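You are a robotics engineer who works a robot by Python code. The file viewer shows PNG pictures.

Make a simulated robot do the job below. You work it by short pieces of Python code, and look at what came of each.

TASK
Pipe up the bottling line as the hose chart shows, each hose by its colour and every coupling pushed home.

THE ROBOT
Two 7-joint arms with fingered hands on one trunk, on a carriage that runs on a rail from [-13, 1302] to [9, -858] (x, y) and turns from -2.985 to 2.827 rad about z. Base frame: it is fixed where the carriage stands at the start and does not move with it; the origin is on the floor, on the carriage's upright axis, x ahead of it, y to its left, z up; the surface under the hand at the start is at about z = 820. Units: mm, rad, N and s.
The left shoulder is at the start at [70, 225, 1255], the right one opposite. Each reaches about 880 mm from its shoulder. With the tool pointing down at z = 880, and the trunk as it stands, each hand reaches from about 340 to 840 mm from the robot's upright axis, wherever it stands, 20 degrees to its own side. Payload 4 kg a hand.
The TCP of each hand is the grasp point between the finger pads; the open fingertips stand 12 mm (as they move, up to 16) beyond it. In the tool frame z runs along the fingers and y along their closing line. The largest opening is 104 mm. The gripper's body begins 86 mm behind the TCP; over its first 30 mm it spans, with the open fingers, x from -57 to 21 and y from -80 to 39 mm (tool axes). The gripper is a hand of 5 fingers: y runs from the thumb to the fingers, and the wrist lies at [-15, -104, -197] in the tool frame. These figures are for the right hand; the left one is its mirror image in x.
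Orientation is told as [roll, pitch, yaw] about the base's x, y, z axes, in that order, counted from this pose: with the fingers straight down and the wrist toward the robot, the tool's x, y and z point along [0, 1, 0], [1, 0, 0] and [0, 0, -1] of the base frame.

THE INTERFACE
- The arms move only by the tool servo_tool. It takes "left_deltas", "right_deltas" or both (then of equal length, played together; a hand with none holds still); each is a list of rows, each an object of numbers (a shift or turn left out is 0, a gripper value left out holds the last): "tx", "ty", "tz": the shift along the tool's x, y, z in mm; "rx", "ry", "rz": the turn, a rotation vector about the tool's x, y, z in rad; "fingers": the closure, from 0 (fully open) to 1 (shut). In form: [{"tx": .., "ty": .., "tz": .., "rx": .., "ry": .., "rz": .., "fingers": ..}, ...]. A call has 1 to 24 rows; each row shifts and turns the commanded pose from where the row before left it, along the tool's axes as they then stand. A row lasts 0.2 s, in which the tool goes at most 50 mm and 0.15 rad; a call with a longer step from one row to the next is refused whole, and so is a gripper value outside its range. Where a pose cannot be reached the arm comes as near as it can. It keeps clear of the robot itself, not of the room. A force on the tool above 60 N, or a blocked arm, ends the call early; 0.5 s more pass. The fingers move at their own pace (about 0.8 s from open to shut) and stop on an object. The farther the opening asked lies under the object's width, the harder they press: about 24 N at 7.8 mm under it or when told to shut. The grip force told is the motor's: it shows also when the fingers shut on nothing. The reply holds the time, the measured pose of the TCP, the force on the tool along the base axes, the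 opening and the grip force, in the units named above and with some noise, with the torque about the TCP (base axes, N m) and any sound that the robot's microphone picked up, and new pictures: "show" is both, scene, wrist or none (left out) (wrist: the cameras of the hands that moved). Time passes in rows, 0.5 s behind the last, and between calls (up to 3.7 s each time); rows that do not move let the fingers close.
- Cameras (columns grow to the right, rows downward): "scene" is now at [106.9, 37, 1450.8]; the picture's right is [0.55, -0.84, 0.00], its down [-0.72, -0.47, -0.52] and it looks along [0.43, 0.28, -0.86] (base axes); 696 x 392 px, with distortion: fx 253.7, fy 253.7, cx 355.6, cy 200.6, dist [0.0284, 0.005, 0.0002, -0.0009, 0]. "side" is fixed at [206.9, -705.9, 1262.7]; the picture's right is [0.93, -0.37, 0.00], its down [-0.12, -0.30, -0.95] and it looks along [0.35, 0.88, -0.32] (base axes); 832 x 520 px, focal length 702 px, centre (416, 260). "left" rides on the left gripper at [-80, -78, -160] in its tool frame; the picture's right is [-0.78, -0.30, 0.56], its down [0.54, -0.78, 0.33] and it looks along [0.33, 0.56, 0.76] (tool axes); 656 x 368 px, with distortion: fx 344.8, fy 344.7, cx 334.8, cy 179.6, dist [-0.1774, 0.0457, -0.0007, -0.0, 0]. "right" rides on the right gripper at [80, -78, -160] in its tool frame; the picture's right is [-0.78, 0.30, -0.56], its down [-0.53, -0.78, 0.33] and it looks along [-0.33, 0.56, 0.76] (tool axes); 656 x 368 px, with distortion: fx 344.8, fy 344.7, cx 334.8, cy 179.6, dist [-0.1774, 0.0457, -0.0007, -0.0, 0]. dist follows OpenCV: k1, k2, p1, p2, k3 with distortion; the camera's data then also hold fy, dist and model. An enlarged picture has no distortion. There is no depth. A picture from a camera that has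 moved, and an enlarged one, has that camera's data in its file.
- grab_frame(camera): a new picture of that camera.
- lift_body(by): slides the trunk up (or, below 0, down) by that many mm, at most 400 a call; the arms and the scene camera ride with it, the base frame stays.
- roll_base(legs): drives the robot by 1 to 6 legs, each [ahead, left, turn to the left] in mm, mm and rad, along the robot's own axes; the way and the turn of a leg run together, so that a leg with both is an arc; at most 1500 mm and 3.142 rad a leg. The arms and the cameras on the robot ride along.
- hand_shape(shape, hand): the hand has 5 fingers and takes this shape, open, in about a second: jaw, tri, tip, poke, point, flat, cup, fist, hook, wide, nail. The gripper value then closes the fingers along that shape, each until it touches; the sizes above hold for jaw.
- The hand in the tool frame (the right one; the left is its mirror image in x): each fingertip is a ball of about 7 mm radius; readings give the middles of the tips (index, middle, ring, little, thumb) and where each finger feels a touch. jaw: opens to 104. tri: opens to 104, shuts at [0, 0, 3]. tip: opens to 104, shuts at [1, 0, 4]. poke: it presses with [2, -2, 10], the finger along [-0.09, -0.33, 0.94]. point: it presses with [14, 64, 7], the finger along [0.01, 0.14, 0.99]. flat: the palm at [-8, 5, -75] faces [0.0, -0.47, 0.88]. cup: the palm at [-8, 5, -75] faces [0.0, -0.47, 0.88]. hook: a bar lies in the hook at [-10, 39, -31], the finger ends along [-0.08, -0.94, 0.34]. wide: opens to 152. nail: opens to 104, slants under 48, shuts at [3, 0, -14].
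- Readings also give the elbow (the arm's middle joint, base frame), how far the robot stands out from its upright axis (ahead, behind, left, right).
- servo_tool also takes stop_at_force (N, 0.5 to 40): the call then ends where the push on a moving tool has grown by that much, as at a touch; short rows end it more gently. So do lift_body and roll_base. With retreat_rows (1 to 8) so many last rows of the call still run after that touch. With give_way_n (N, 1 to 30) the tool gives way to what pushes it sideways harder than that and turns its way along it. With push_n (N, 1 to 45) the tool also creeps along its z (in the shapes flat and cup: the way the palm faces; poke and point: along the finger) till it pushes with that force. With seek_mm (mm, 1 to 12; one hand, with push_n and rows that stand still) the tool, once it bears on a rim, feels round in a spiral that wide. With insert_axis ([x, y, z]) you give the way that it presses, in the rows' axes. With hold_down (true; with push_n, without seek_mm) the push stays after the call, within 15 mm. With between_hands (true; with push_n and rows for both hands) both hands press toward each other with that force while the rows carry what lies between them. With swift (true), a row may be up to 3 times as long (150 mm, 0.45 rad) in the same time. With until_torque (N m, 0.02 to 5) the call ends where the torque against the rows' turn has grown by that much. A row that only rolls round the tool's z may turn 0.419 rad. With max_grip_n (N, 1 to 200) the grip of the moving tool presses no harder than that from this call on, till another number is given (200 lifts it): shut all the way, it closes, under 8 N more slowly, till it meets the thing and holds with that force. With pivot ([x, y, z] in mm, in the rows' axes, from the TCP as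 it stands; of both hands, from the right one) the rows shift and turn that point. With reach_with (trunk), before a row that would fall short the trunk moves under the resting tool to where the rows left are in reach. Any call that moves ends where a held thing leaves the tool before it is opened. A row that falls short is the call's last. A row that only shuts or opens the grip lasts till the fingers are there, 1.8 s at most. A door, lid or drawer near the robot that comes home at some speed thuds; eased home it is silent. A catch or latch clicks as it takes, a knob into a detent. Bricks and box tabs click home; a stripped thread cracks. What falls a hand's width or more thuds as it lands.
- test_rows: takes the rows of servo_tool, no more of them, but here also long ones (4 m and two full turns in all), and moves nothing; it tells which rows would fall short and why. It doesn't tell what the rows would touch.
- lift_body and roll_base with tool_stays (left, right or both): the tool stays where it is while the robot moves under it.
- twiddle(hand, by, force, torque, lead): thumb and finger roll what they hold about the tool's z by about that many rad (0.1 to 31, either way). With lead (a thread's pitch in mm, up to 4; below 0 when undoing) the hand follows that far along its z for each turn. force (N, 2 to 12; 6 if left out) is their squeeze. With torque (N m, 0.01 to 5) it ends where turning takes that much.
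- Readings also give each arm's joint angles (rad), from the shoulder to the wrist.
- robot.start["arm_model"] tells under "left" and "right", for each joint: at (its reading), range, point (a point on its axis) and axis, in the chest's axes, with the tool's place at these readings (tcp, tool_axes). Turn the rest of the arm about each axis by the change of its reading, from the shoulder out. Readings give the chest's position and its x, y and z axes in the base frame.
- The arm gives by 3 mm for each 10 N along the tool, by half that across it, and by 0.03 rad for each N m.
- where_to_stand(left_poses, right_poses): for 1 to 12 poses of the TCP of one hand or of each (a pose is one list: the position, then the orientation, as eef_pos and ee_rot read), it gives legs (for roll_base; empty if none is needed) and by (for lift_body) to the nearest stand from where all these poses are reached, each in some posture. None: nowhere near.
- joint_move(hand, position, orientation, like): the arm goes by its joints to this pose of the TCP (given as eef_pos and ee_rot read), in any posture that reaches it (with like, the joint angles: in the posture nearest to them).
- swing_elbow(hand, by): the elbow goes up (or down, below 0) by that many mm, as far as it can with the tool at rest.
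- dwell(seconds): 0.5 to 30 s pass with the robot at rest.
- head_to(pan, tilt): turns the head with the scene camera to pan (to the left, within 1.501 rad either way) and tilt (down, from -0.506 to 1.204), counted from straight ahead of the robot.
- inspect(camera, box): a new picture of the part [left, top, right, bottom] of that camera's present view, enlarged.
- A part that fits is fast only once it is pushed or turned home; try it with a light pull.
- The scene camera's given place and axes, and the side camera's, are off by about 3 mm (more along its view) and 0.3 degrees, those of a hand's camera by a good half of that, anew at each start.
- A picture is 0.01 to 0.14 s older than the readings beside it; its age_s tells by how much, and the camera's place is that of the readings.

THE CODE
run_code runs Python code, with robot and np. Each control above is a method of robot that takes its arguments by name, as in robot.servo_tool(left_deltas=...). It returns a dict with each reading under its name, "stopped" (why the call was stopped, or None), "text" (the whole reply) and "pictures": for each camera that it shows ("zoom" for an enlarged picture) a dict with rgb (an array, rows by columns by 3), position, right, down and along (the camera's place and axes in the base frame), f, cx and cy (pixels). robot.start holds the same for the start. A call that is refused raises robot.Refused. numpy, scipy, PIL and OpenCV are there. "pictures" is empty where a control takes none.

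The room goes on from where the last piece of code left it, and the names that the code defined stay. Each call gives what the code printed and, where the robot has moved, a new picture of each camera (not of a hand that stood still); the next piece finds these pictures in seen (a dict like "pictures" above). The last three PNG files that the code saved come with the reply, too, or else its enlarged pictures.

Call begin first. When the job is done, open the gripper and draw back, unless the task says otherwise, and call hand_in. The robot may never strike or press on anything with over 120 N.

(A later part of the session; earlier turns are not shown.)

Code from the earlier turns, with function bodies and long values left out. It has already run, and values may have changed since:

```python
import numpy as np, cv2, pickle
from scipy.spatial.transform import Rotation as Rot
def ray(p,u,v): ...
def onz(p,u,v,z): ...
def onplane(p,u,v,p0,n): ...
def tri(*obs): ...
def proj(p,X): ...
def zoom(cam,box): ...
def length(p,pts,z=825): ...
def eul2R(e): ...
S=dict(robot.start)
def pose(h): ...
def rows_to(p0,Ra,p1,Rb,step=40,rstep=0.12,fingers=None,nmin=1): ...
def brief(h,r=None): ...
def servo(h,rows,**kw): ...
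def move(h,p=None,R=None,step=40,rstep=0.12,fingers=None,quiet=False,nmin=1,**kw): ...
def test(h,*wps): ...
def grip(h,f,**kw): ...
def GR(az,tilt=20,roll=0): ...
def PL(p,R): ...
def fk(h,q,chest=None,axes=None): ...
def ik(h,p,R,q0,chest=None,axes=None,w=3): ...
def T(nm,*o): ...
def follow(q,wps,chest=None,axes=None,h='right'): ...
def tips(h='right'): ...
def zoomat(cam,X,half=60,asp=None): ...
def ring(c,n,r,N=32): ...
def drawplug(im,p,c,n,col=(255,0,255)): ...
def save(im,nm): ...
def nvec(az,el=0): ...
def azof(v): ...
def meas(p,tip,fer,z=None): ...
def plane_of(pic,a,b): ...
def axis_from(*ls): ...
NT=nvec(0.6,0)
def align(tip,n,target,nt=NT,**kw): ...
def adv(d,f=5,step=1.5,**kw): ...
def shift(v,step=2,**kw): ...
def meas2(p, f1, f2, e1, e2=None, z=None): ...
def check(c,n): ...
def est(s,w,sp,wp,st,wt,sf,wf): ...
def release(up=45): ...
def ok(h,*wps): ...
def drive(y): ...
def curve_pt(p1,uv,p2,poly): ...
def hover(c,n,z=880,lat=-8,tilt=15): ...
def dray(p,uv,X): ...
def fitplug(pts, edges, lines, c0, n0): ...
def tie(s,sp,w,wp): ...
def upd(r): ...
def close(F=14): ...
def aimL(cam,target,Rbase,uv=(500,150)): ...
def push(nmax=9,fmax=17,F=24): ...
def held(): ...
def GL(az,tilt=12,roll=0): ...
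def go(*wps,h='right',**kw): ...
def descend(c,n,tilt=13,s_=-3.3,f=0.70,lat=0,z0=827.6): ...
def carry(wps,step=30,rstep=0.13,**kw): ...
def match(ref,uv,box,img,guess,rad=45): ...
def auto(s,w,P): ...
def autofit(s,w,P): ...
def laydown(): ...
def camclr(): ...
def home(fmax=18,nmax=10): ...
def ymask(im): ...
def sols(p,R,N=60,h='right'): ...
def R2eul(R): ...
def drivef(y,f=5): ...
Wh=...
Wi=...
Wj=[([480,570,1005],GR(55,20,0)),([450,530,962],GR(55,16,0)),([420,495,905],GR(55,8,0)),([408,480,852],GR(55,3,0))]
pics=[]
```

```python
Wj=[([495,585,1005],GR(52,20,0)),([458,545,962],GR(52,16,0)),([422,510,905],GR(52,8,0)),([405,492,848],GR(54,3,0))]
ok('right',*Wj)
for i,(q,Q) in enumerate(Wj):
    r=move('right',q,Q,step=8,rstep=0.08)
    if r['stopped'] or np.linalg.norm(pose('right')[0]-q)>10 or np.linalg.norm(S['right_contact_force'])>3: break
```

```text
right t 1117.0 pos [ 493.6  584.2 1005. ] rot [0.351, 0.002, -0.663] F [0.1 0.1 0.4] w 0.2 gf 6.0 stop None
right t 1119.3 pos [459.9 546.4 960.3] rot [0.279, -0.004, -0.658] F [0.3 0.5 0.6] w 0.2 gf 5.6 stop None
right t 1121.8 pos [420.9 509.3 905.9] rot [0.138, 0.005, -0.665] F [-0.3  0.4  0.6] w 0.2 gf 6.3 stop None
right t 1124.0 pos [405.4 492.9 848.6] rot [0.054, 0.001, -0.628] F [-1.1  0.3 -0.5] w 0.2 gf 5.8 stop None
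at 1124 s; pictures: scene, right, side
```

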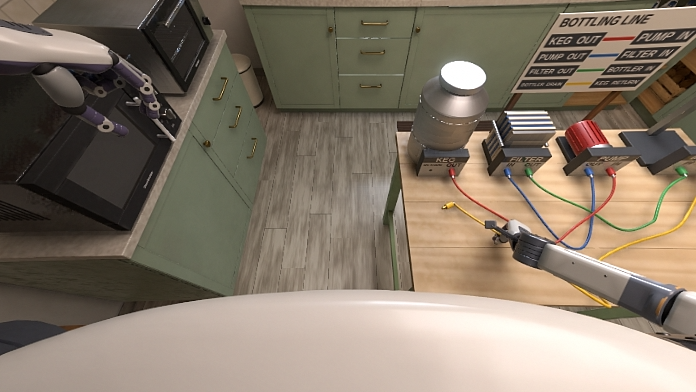

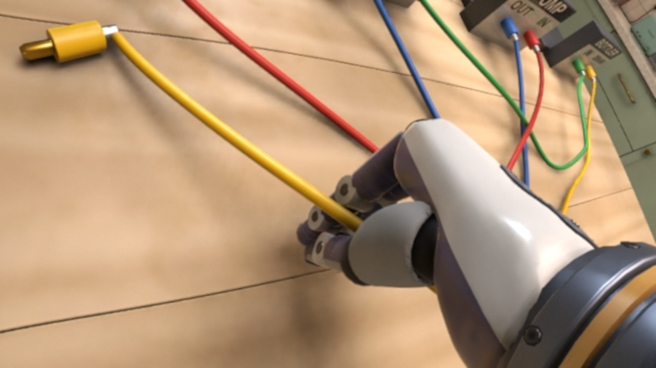

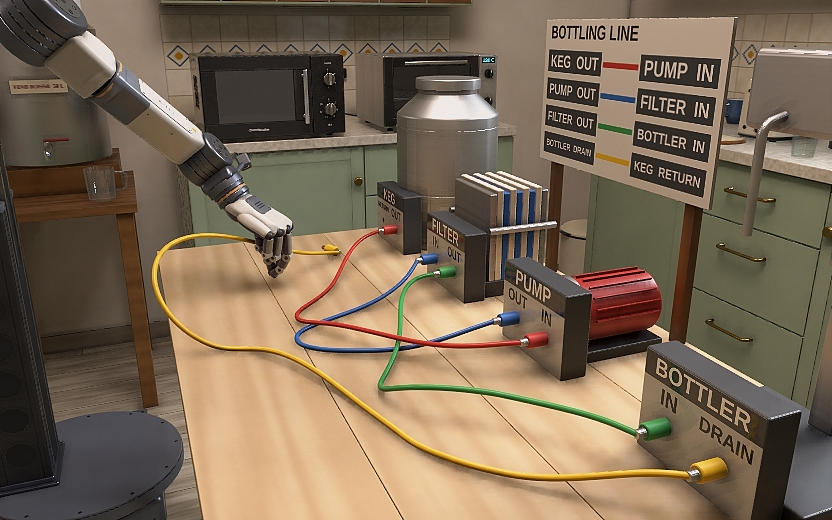

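```python
p,R=pose('right')
move('right',[p[0]+14,p[1]+14,835],R,step=5,stop_at_force=3)
grip('right',0.85);robot.dwell(seconds=1);grip('right',0.68);r=upd(robot.dwell(seconds=2));brief('right')
```

```text
right t 1127.5 pos [420.1 505.4 834. ] rot [0.054, 0.001, -0.628] F [0.3 0.3 0.6] w 0.2 gf 6.3 stop None
right t 1132.7 pos [419.7 505.1 834.3] rot [0.054, 0.001, -0.628] F [0.6 1.  0.1] w 33.0 gf 0.0 stop None
at 1133 s; pictures: scene, right, side
```

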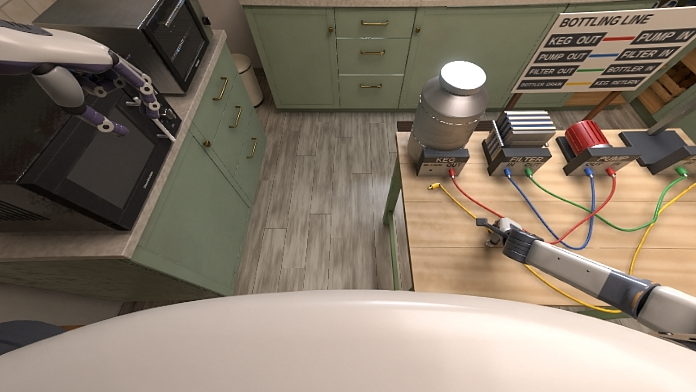

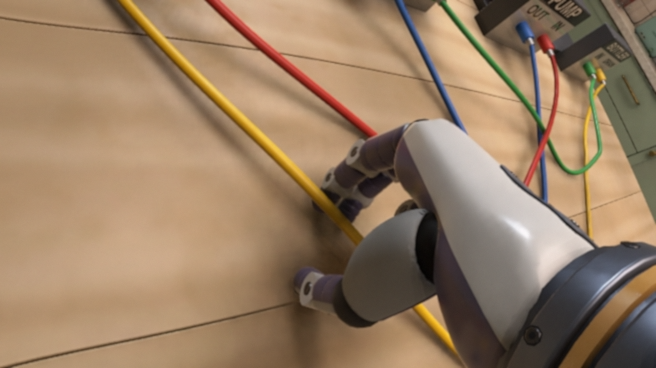

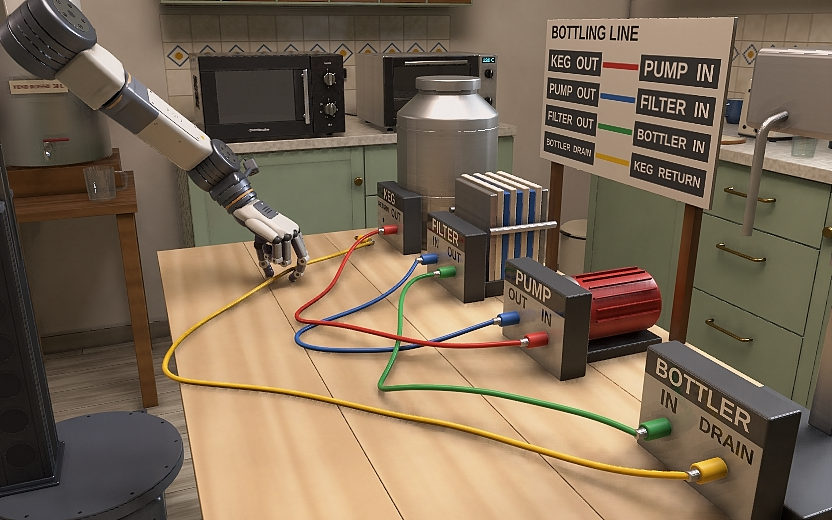

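```python
grip('right',1.0,max_grip_n=6);brief('right');print(S.get('right_touch'))
p,R=pose('right')
move('right',p+np.array([0,0,8]),R,step=4)
move('right',p+np.array([-55,-45,8]),GR(56,3),step=6)
move('right',p+np.array([-58,-50,0.5]),GR(56,3),step=4,stop_at_force=3)
sc1=robot.grab_frame(camera='scene')['pictures']['scene']['rgb']
grip('right',0.85);robot.dwell(seconds=1);grip('right',0.68);r=upd(robot.dwell(seconds=2));brief('right')
save(cv2.resize(sc1[130:330,380:696],None,fx=3,fy=3),'a.png')
```

```text
right t 1134.6 pos [419.6 505.  834.4] rot [0.054, 0.001, -0.628] F [0.9 0.4 0.1] w 0.3 gf 6.1 stop None
None
right t 1135.6 pos [420.3 506.1 843.8] rot [0.054, 0.001, -0.628] F [ 0.1  0.2 -0.6] w 0.3 gf 5.9 stop None
right t 1138.7 pos [363.1 459.6 842.3] rot [0.053, -0.004, -0.593] F [ 0.  -0.8  0.1] w 0.3 gf 6.3 stop None
right t 1139.8 pos [361.8 454.5 835.1] rot [0.053, -0.004, -0.593] F [0.5 0.1 0.2] w 0.3 gf 6.2 stop None
right t 1144.9 pos [361.8 454.6 835.3] rot [0.053, -0.004, -0.593] F [ 0.1  0.1 -0.1] w 33.4 gf 0.1 stop None
at 1145 s; pictures: scene, right, side, a.png
```

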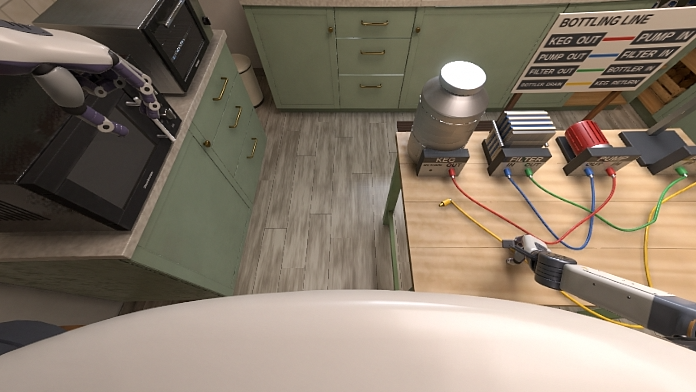

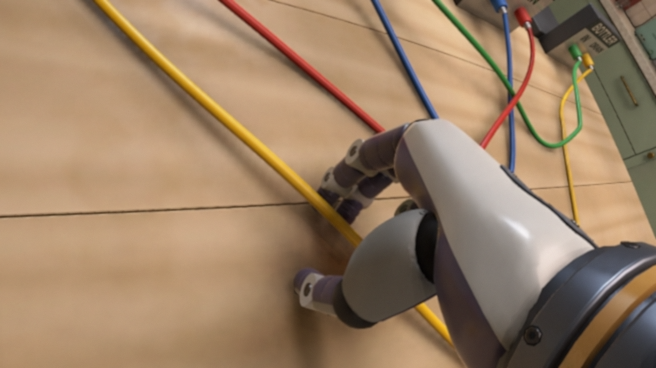

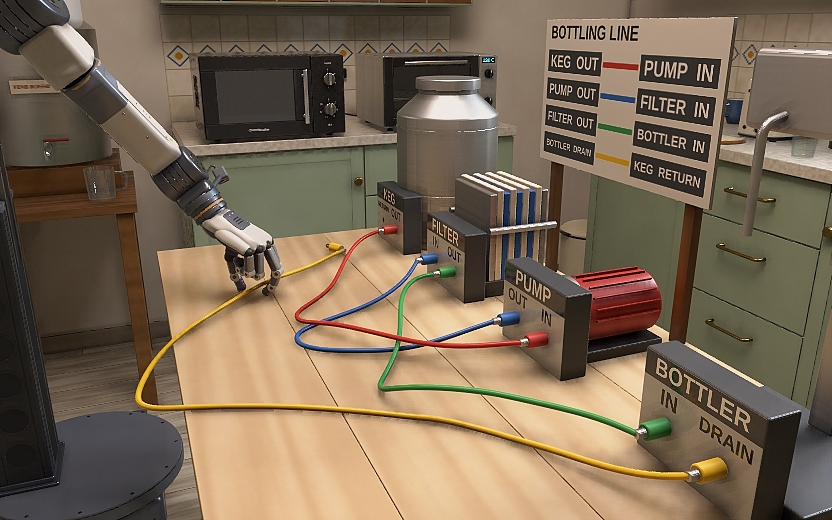

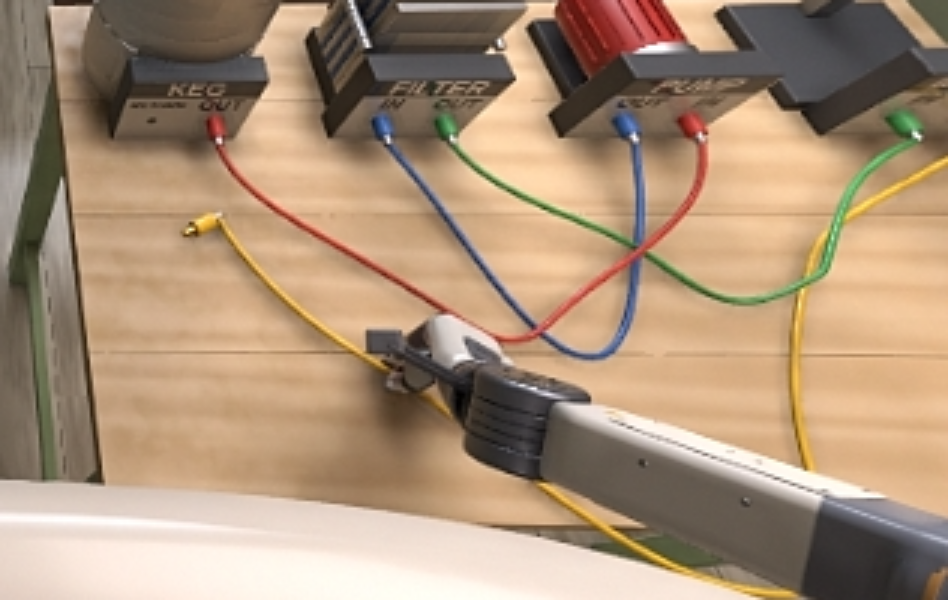

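```python
p,R=pose('right')
move('right',p+np.array([0,0,3]),R,step=3,quiet=True)
grip('right',0.45);grip('right',0.15);robot.dwell(seconds=2)
w1=robot.grab_frame(camera='right')['pictures']['right']['rgb']
move('right',p+np.array([0,0,45]),R,step=6)
r=upd(robot.dwell(seconds=3))
save(w1,'a.png')
```

```text
right t 1151.1 pos [361.7 455.3 880.2] rot [0.053, -0.002, -0.593] F [-0.3  0.3  0.5] w 87.5 gf 0.1 stop None
at 1154 s; pictures: scene, right, side, a.png
```

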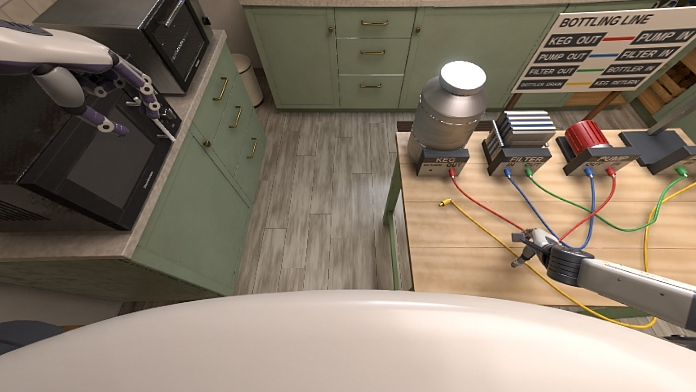

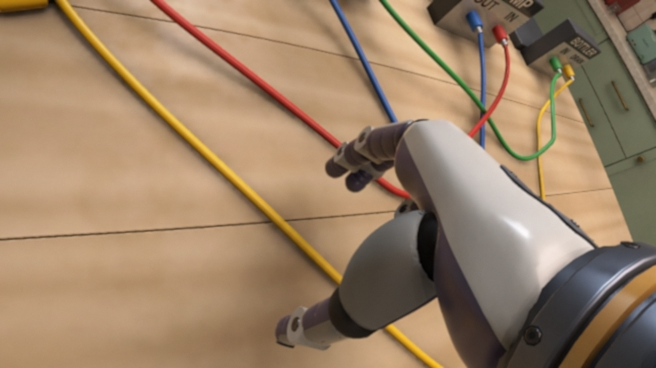

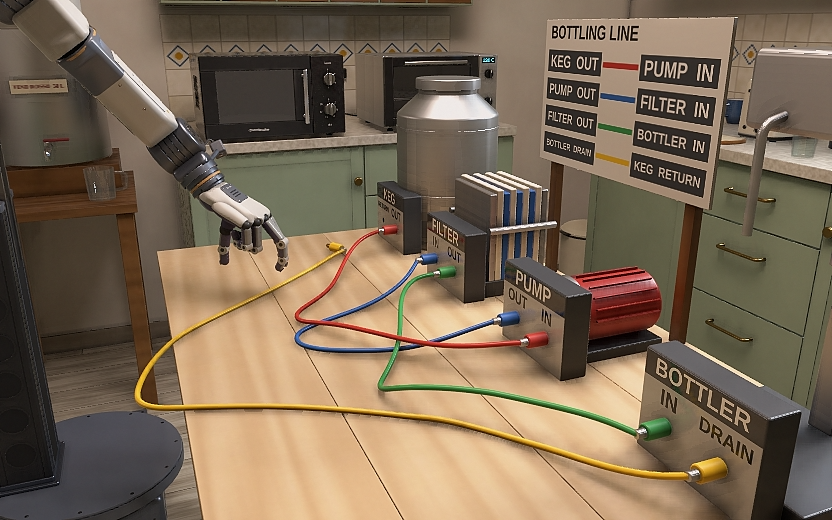

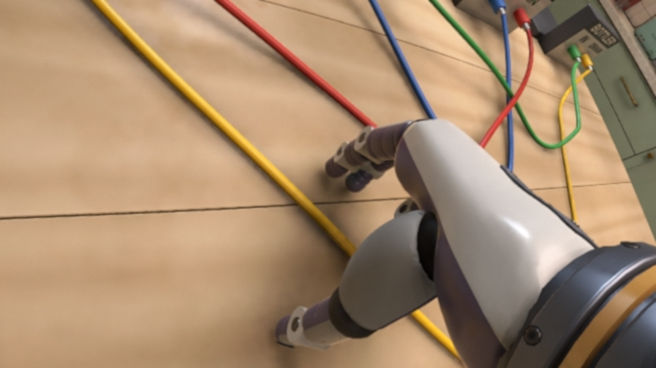

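```python
go(([450,560,960],GR(80,14)),step=25,fingers=0.70)
r=upd(robot.lift_body(by=-130,tool_stays='right'));brief('right');print(S['chest position'],S['right_joint angles'],S['left_eef_pos'])
cy=np.array([540,680,829.]);R=GR(115,14)
path=[([cy[0],cy[1],890],R),([cy[0],cy[1],834],R),([cy[0]+5,cy[1],868],R),([580,678,872],GR(55,14)),([606,676,871],GR(0.6,14)),([668,676,871],GR(0.6,14))]
test('right',*path)
q=follow(np.array(S['right_joint angles']),path)
```

```text
right t 1156.0 pos [449.  560.9 958.8] rot [0.242, -0.002, -0.177] F [ 0.5  0.5 -0.4] w 30.2 gf 0.1 stop None
right t 1158.6 pos [449.3 560.8 959.3] rot [0.242, -0.004, -0.179] F [0.5 0.1 0.2] w 30.5 gf 0.0 stop None
[-9.9, 955.5, 1307.3] [0.543, 1.567, -1.07, 2.03, 0.796, -0.515, 1.162] [397.0, 1284.8, 1225.2]
11 every row is in reach
right fingertips at the last pose, as now bent (base frame): [[676.0, 654.0, 868.0], [660.0, 654.0, 864.0], [630.0, 683.0, 918.0], [617.0, 683.0, 922.0], [668.0, 700.0, 867.0]]
[540. 680. 890.] q [ 0.76  1.04 -1.14  1.57  1.43 -0.63 -0.  ] err 0.0 elbow [ 197.  447. 1176.] wrist [ 472.  580. 1078.]
[540. 680. 834.] q [ 0.69  0.96 -1.16  1.44  1.47 -0.55 -0.12] err 0.0 elbow [ 202.  463. 1150.] wrist [ 472.  580. 1022.]
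[545. 680. 868.] q [ 0.74  1.   -1.15  1.51  1.45 -0.6  -0.06] err 0.0 elbow [ 202.  455. 1165.] wrist [ 477.  580. 1056.]
[580. 678. 872.] q [ 0.51  0.77 -0.84  1.68  0.28 -1.15  1.5 ] err 0.0 elbow [ 197.  505. 1092.] wrist [ 459.  687. 1060.]
[606. 676. 871.] q [ 0.64  0.37 -0.75  1.33 -0.01 -1.76  2.11] err 0.0 elbow [ 264.  621. 1058.] wrist [ 543.  780. 1059.]
[668. 676. 871.] q [ 0.8   0.26 -0.76  0.99 -0.01 -1.61  2.07] err 0.0 elbow [ 309.  658. 1086.] wrist [ 605.  780. 1059.]
at 1159 s; pictures: scene, right, left, side
```

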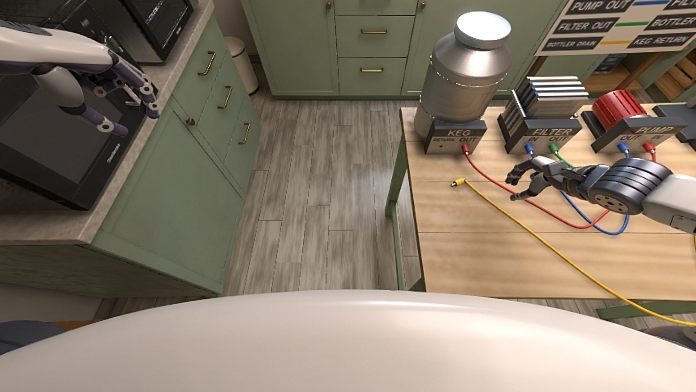

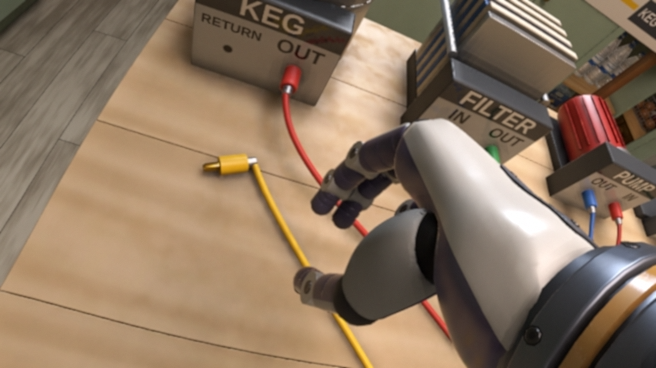

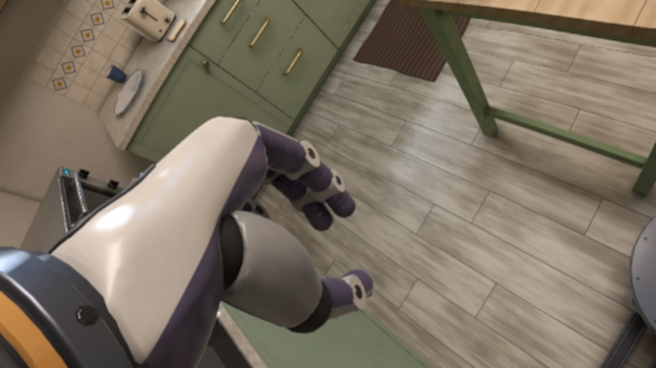

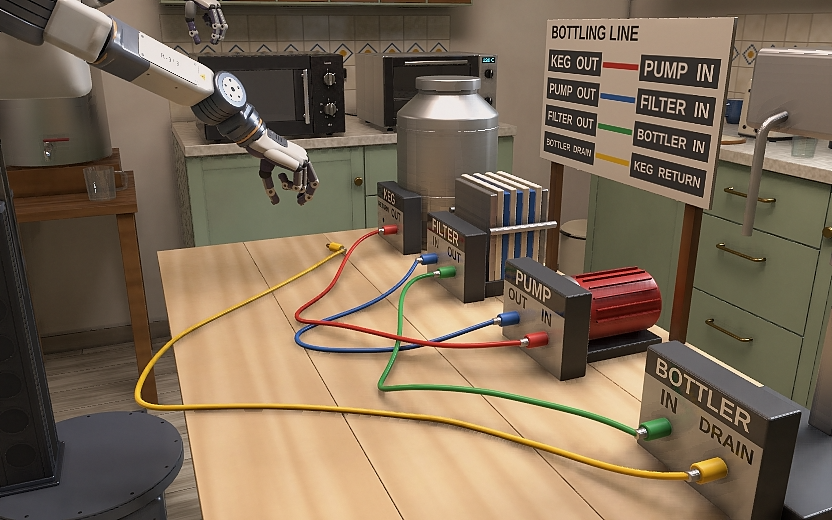

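```python
cy,ny=meas(seen['right'],(203,167),(257,160))
go(([560,660,930],GR(40,14)),([604,676,890],GR(0.6,14)),([604,676,871],GR(0.6,14)),step=25)
servo('right',[{}]*2);print(S['right_joint angles'])
sR=zoom('side',[330,190,450,265]);wR=zoom('right',[160,150,360,280]);save(sR['rgb'],'b.png');save(wR['rgb'],'c.png')
go(([590,676,900],GR(0.6,14)),([550,676,900],GR(60,14)),step=25)
w=hover(cy,ny,z=885);save(w['rgb'],'a.png');print(S['right_joint angles'])
```

```text
len 54.5 az 118.8 c [557.48 628.66 829.  ]
right t 1160.5 pos [558.6 659.5 929.5] rot [0.239, 0.001, -0.873] F [-0.1  0.3  0.3] w 30.5 gf 0.0 stop None
right t 1162.2 pos [606.2 676.1 890.4] rot [0.24, 0.006, -1.557] F [-0.6  0.1 -0.1] w 30.5 gf 0.0 stop None
right t 1162.9 pos [604.2 676.6 872. ] rot [0.251, -0.004, -1.559] F [ 0.8 -0.1 -0.2] w 30.5 gf 0.0 stop None
[0.745, 0.475, -0.981, 1.353, 0.195, -1.752, 2.272]
right t 1164.2 pos [588.4 674.1 899.6] rot [0.244, 0.005, -1.564] F [ 0.1  0.7 -0.1] w 30.5 gf 0.0 stop None
right t 1166.5 pos [550.5 677.4 899.7] rot [0.237, -0.003, -0.528] F [-0.3 -0.2 -0.9] w 30.5 gf 0.0 stop None
right t 1168.9 pos [554.4 618.7 884.8] rot [0.264, -0.006, 0.506] F [ 0.2  0.3 -0.2] w 30.5 gf 0.1 stop None
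[0.829, 1.052, -1.201, 1.342, 1.857, -0.682, -0.49]
at 1169 s; pictures: scene, right, side, b.png, c.png, a.png
```

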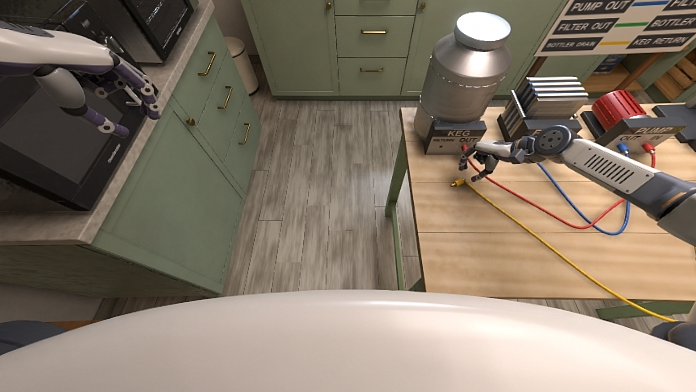

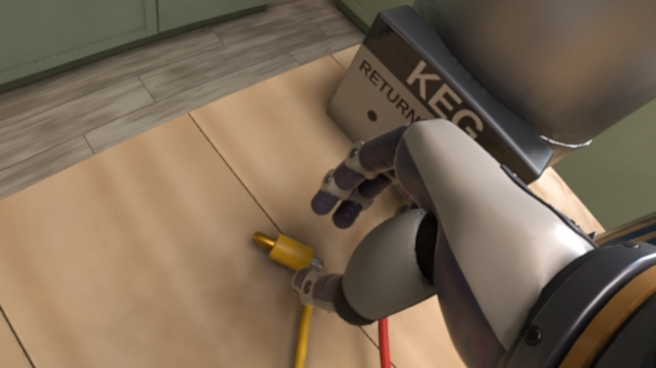

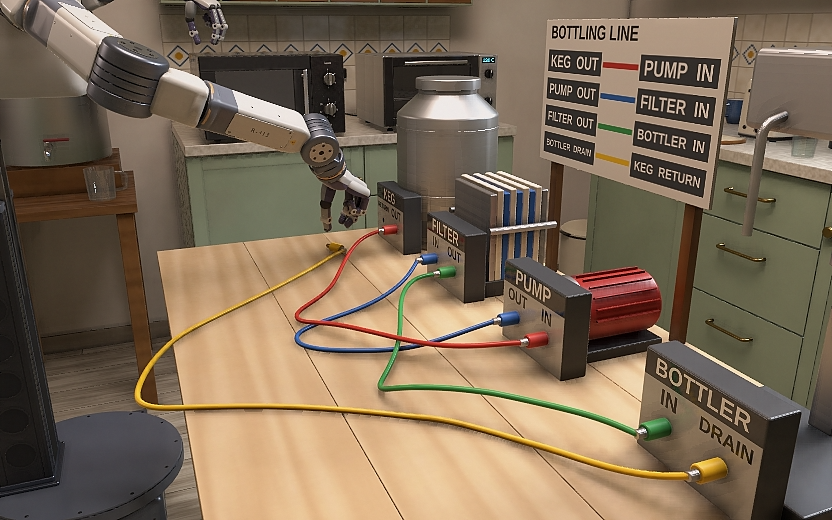

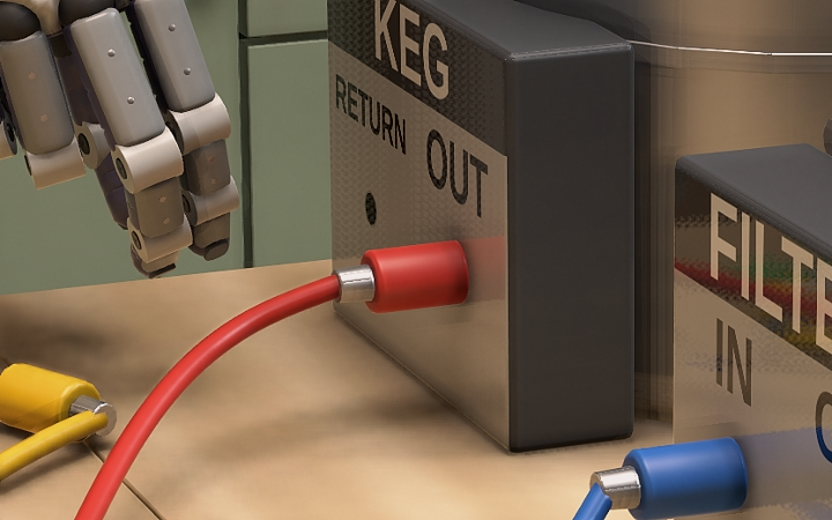

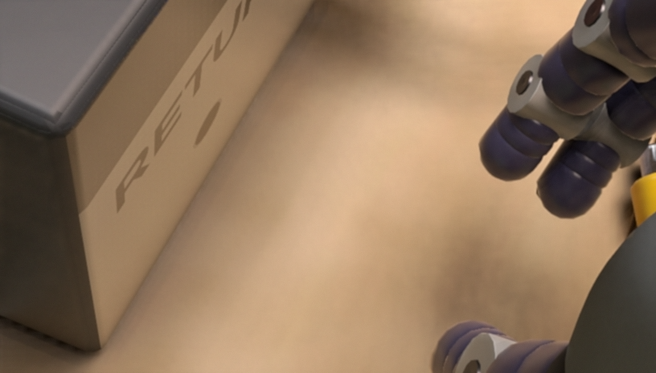

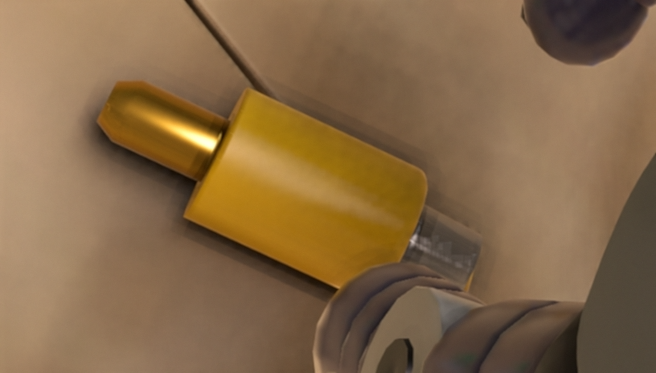

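```python
sTy,poR=tie(sR,(371,208),wR,(207,122))
c1,n1=meas(w,(106,101),(473,265))
c2,n2=meas2(w,(248,88),(184,216),(420,168),(330,285))
c=(c1+c2)/2;n=(n1+n2);n/=np.linalg.norm(n)
R=GR(azof(n),0);pt=c+1.0*n
go(([pt[0],pt[1],868],R),step=15)
r=move('right',[pt[0],pt[1],835],R,step=5,stop_at_force=2.5)
s=zoom('side',[300,190,420,265]);save(s['rgb'],'b.png');wz=check(c,n)
```

```text
shift [-3.04  0.78 -0.89] port [672.78 674.77 864.6 ]
len 53.9 az 118.6 c [554.19 629.23 829.  ]
az [np.float64(118.0), np.float64(117.1)] c [553.88 628.77 829.  ]
right t 1169.9 pos [553.2 629.1 867.4] rot [-0.001, 0.008, 0.493] F [ 0.4 -0.5  0.1] w 30.5 gf 0.0 stop None
right t 1171.8 pos [555.3 630.2 835.2] rot [0.004, -0.008, 0.491] F [-0.3 -0.3  0. ] w 30.5 gf 0.1 stop None
tips along [ 8.79 -8.51  0.56] z [831.51 831.24 832.61]
at 1172 s; pictures: scene, right, side, b.png, a.png
```

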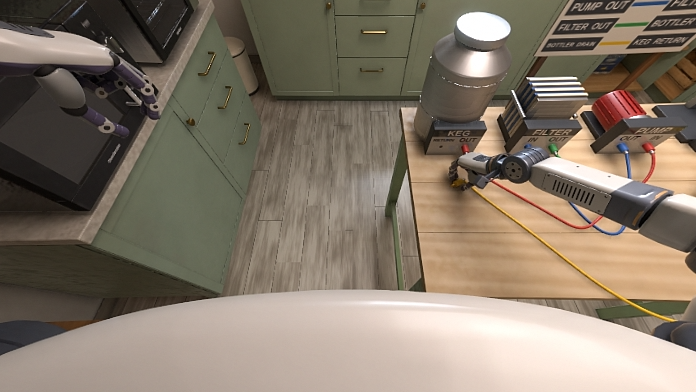

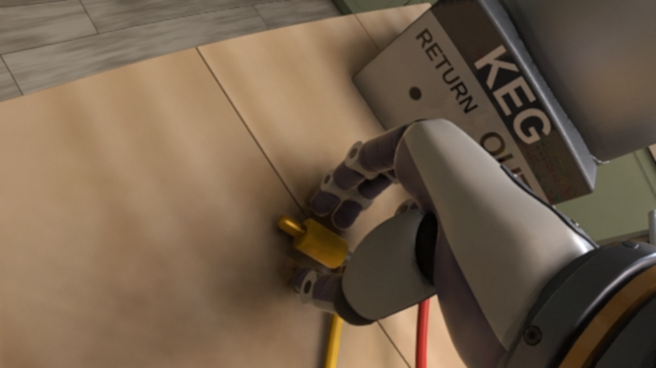

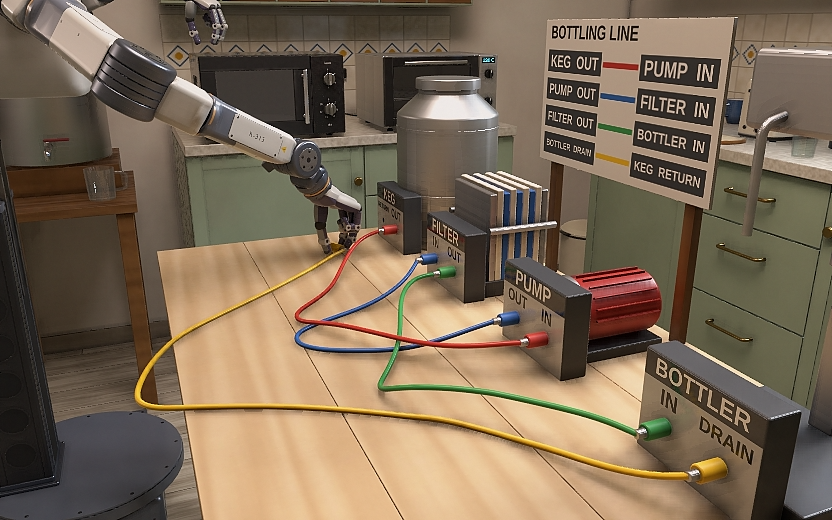

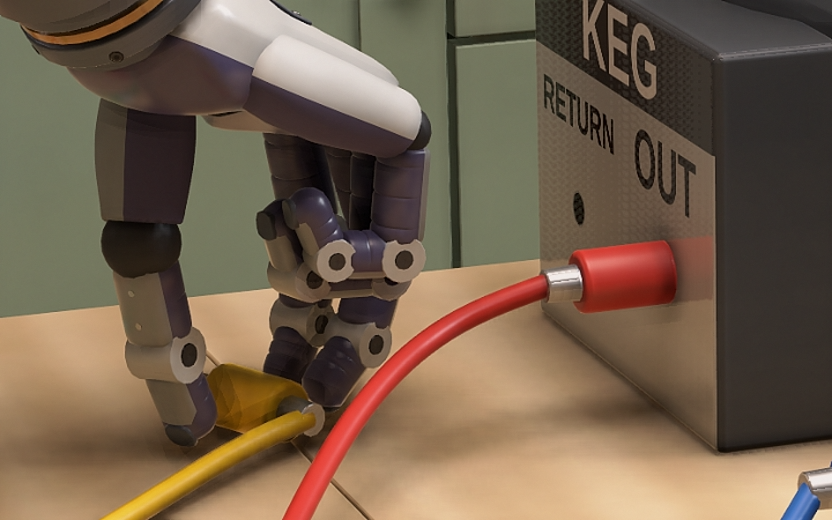

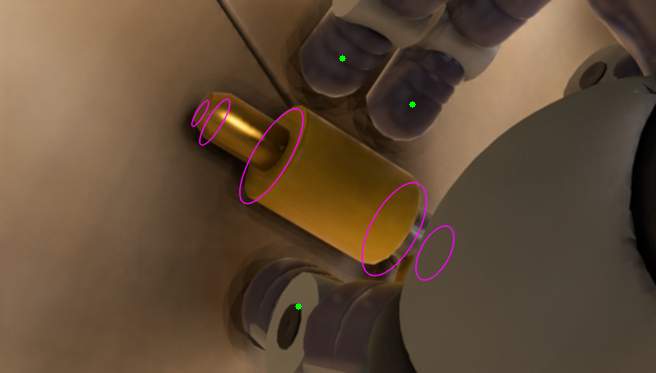

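```python
shift([0,0,-1.5],stop_at_force=2)
grip('right',1.0,max_grip_n=7);brief('right');held()
p,R=pose('right')
carry([(p+np.array([0,8,4]),R),([565,672,p[2]+4],GR(85,0)),([575,678,p[2]+4],GR(48,0)),([575,678,p[2]+0.5],GR(48,0))],step=12,rstep=0.12)
grip('right',0.68);robot.dwell(seconds=1.5)
p,R=pose('right')
go((p+np.array([0,0,30]),R),step=10)
w=hover(np.array([575,678,829.]),nvec(48),z=885);save(w['rgb'],'a.png')
```

```text
right t 1172.3 pos [554.5 630.2 835.5] rot [0.002, -0.008, 0.491] F [ 0.3 -0.8 -1.1] w 30.5 gf 0.1 stop None
right t 1173.4 pos [554.3 630.3 835.4] rot [0.002, -0.006, 0.491] F [ 0.7 -0.8  0. ] w 15.1 gf 7.7 stop None
right t 1176.5 pos [575.7 678.7 834.3] rot [0.004, 0.0, -0.737] F [ 0.2 -0.6  0.2] w 14.0 gf 7.2 stop None
right t 1180.4 pos [574.  676.4 864.7] rot [0.004, 0.0, -0.735] F [-0.1 -0.2  0.2] w 33.3 gf 0.1 stop None
right t 1181.5 pos [563.2 678.9 884.9] rot [0.26, 0.001, -0.735] F [ 0.3  0.7 -0.7] w 33.3 gf 0.0 stop None
at 1181 s; pictures: scene, right, side, a.png
```

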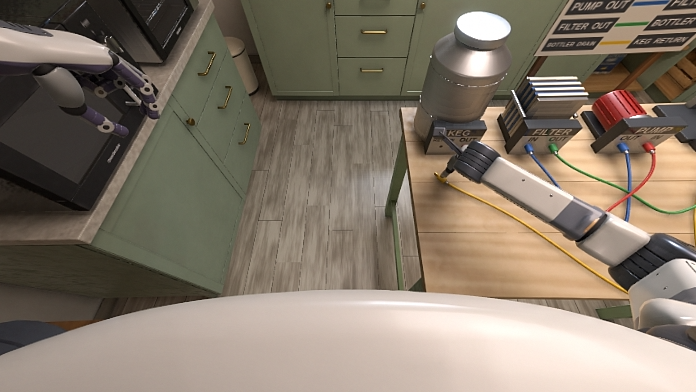

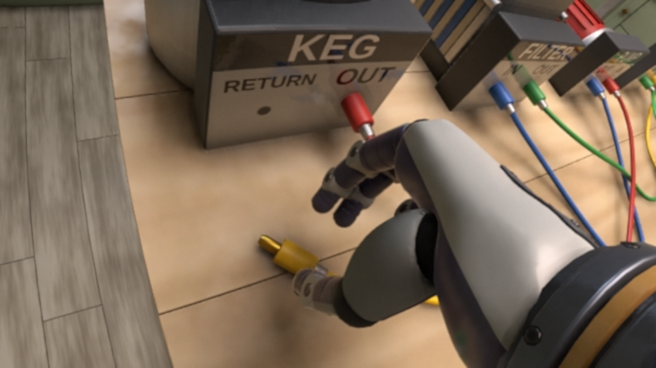

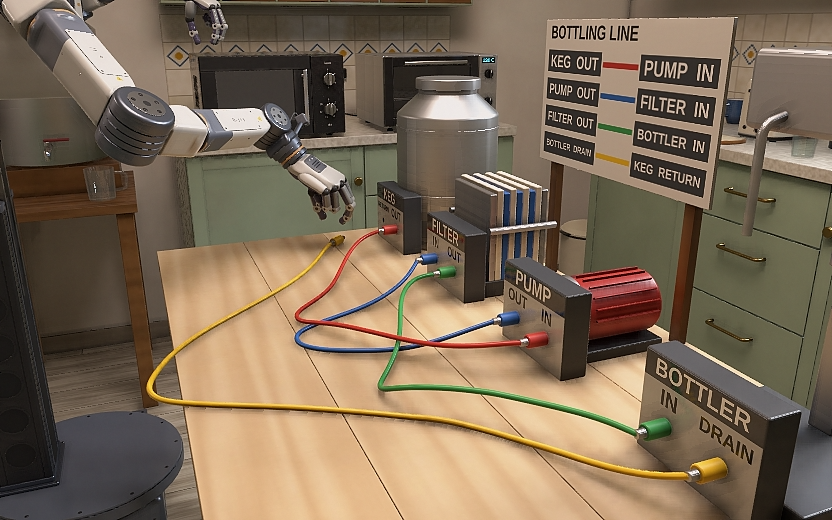

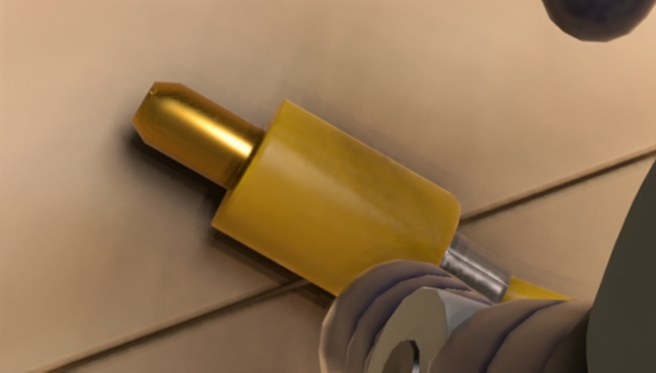

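```python
c1,n1=meas(w,(143,102),(500,296))
c2,n2=meas2(w,(286,99),(212,225),(455,198),(330,293))
c=(c1+c2)/2;n=(n1+n2);n/=np.linalg.norm(n)
descend(c,n,tilt=13,s_=-2.5,f=0.70,z0=827.5)
wz=check(c,n)
```

```text
len 53.6 az 43.1 c [570.87 678.48 829.  ]
az [np.float64(41.4), np.float64(41.5)] c [570.18 678.78 829.  ]
right t 1184.5 pos [566.9 675.2 834.2] rot [0.227, -0.001, -0.838] F [-0.2  0.3  1.6] w 32.0 gf 0.1 stop None
target [568.68 676.95] 833.3095642210637 [None, [-13.7, 21.0, 11.9], None, None, None]
tips along [  3.83 -13.06  -3.62] z [831.98 828.18 830.56]
at 1184 s; pictures: scene, right, side, a.png
```

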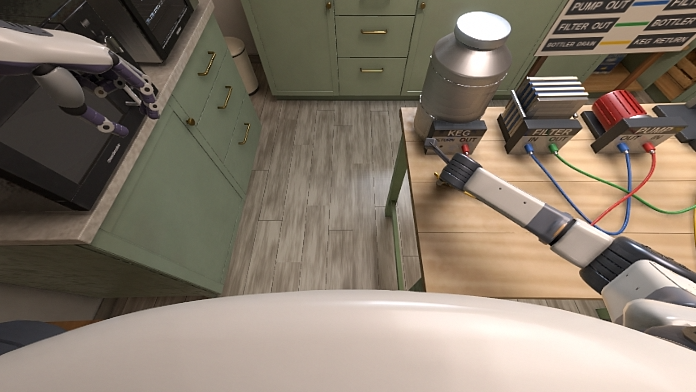

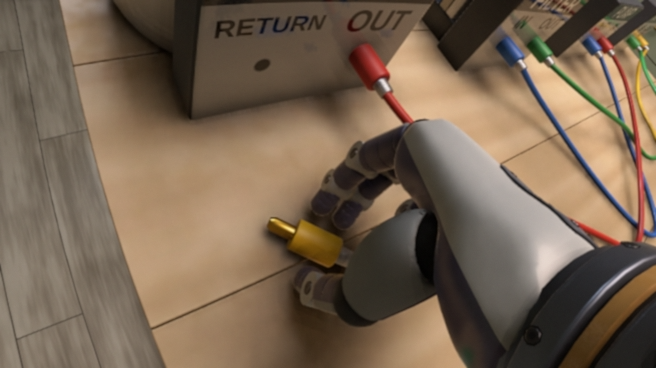

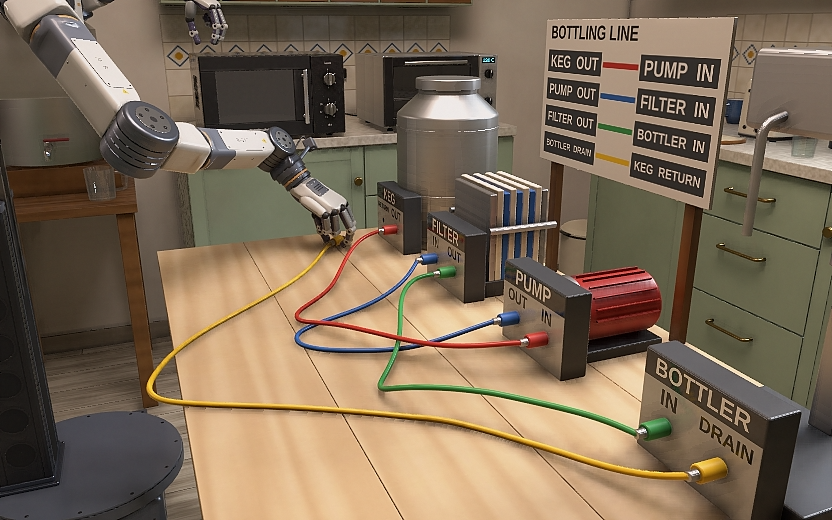

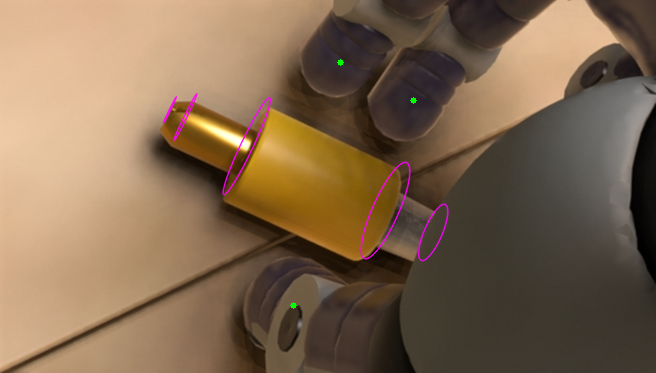

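```python
shift(2.6*n+np.array([0,0,0.2]))
close(13)
p,R=pose('right')
carry([(p+np.array([0,0,15]),R),([612,675,870.5],GR(0.6,13))],step=14,rstep=0.14)
s=zoom('side',[330,190,450,265]);w=zoom('right',[200,160,360,270])
save(s['rgb'],'a.png');save(w['rgb'],'b.png');print(S.get('right_touch'),proj(w,poR[None]))
```

```text
right t 1185.3 pos [568.1 677.7 834.4] rot [0.227, -0.001, -0.838] F [-0.2  0.2  0.4] w 31.4 gf 0.0 stop None
right t 1187.1 pos [568.1 677.8 834.9] rot [0.227, -0.001, -0.838] F [ 0.4 -0.1  1.2] w 13.3 gf 13.2 stop None
[[7.9, 9.7, 4.8], [-9.0, 8.1, 3.9], None, None, [-0.6, -9.8, 3.4]] [[8.4, 12.9, 3.8], [-9.1, 12.7, 4.4], [-25.1, -6.9, -62.2], [-36.3, -7.5, -67.5], [0.2, -15.3, 2.3]]
right t 1189.3 pos [611.2 675.9 869.1] rot [0.226, 0.001, -1.559] F [ 1.1 -0.5 -0.6] w 13.6 gf 12.6 stop None
[[8.4, 8.7, 5.4], [-9.1, 7.4, 3.8], None, None, [-1.0, -8.8, 4.1]] [152.18 132.43]
at 1190 s; pictures: scene, right, side, a.png, b.png
```

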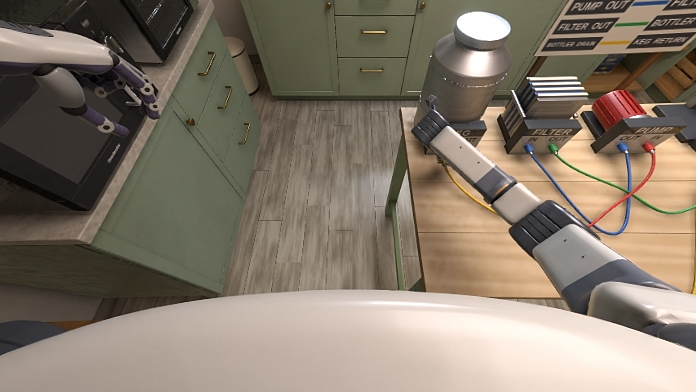

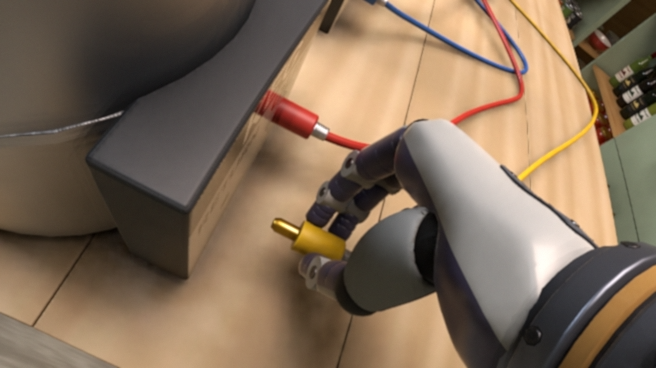

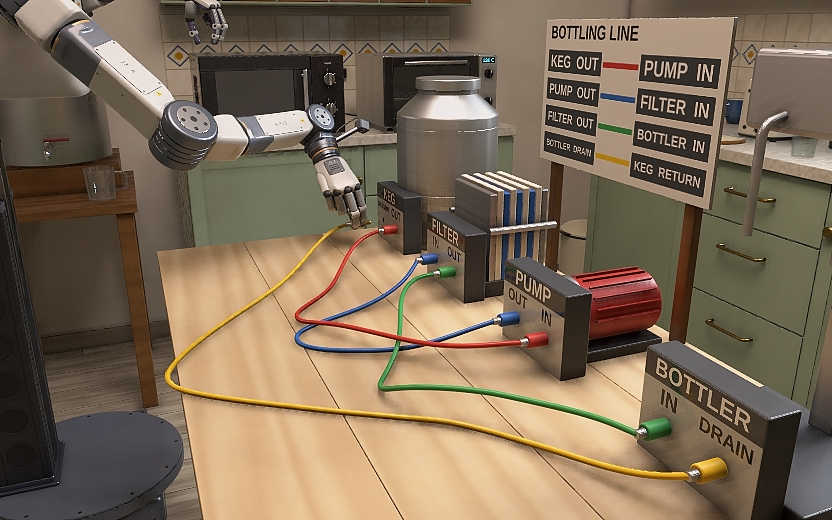

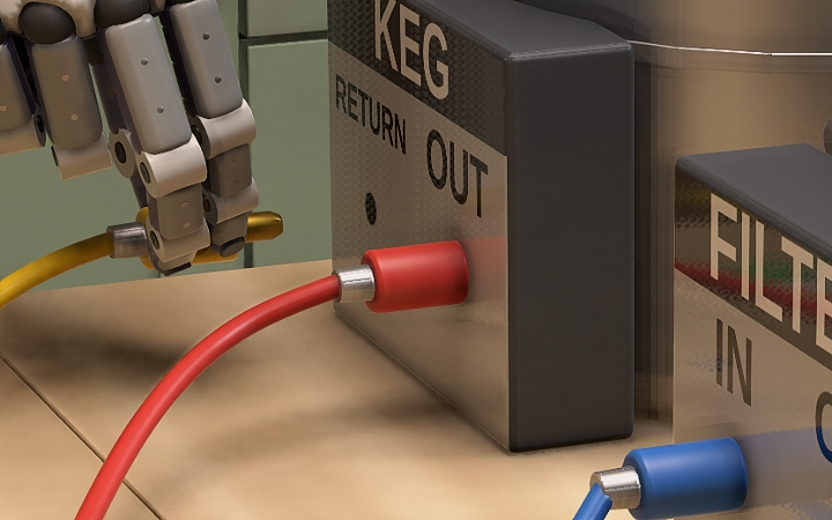

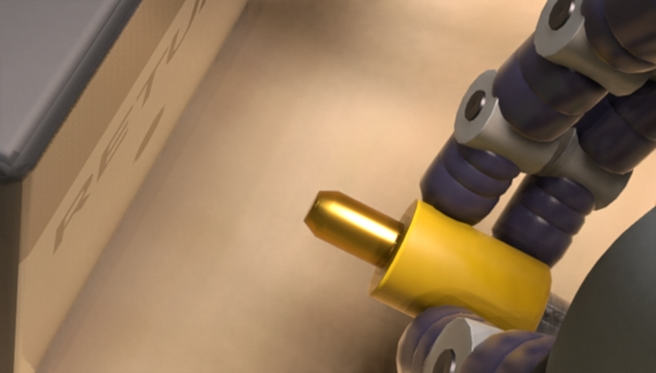

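```python
sT,po=tie(s,(371,208),w,(149,134))
p,R=pose('right')
tip,n=fitplug([(w,(313,207),0),(w,(394.5,246),15),(sT,(111,241),53),(sT,(282,224),0)],[(w,(440,211),9.4),(w,(545,264),9.4),(w,(380,299),9.4),(w,(410,314),9.4)],[],p+33*NT,NT)
print('tip in tool',R.T@(tip-p),'gap',po-tip)
assert abs(azof(n))<12 and abs(n[2])<0.2 and np.abs((po-tip)[1:]).max()<7
held()
ax=np.cross(n,NT);Q=Rot.from_rotvec(ax).as_matrix();tgt=po-4*NT-Q@(tip-p)
move('right',tgt,Q@R,step=12);held()
e=tgt-pose('right')[0];print('track err',e);e[0]=0;e=np.clip(0.7*e,-1.5,1.5)
Rr=pose('right')[1];t0=Rr.T@(e+1.0*NT);t1=Rr.T@(2.3*NT)
r=servo('right',[dict(tx=t0[0],ty=t0[1],tz=t0[2])]+[dict(tx=t1[0],ty=t1[1],tz=t1[2])]*4,stop_at_force=6);brief('right');print(S.get('right_touch'));held()
if r['stopped'] and S['right_contact_force'][0]<-4.5:
    s3=zoom('side',[330,190,450,265]);shift(-6*NT,step=3);print('blocked')
else:
    grip('right',1.0,max_grip_n=22);held();home(fmax=16,nmax=9);s3=zoom('side',[330,190,450,265])
save(s3['rgb'],'a.png')
```

```text
shift [-2.91  0.8  -0.66] port [673.09 675.3  864.69]
fit [643.1  673.25 863.03  -1.72   0.25] res [-0.44 -0.36  0.18  0.11  0.05 -0.04  0.65 -0.17  0.04 -0.32  0.08 -0.08 -0.41 -0.06 -0.42 -0.46]
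tip in tool [29.7   3.04 13.06] gap [29.99  2.05  1.66]
right t 1190.9 pos [637.1 676.4 872.3] rot [0.222, 0.002, -1.52] F [ 0.3 -0.3  0.8] w 13.6 gf 13.5 stop None
track err [ 0.03  0.21 -1.4 ]
right t 1192.3 pos [647.5 675.7 870.1] rot [0.222, 0.002, -1.521] F [-4.2 -1.7 -0.1] w 13.7 gf 12.8 stop None
[[7.6, 8.0, 5.1], [-9.5, 7.4, 3.8], None, None, [-1.6, -9.0, 3.8]]
right t 1193.9 pos [649.2 675.7 871.2] rot [0.223, 0.001, -1.521] F [-3.6 -2.  -0.5] w 11.9 gf 22.1 stop None
right t 1194.8 pos [651.9 675.2 869.7] rot [0.223, 0.001, -1.519] F [-4.1 -0.8  0.2] w 11.9 gf 22.2 stop None
right t 1195.8 pos [652.  675.5 870.3] rot [0.218, 0.001, -1.519] F [-8.  -2.   0.7] w 11.8 gf 21.9 stop None
right t 1196.9 pos [653.8 675.1 871.4] rot [0.218, 0.003, -1.519] F [-8.6  0.4  0.8] w 12.0 gf 22.0 stop None
right t 1197.8 pos [655.7 675.4 872.3] rot [0.218, 0.003, -1.519] F [-10.9   0.3   3.1] w 11.3 gf 22.1 stop None
right t 1198.8 pos [657.  674.2 873.1] rot [0.217, 0.003, -1.519] F [-12.9   0.    1.4] w 11.3 gf 21.5 stop None
right t 1199.9 pos [657.8 673.9 871.6] rot [0.217, 0.0, -1.524] F [-17.6  -0.5   2.7] w 11.0 gf 21.9 stop None
[[10.2, 9.4, 4.5], [-8.0, 7.2, 3.9], None, None, [-3.0, -9.6, 3.8]] 50.468401990719826
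at 1200 s; pictures: scene, right, left, side, a.png
```

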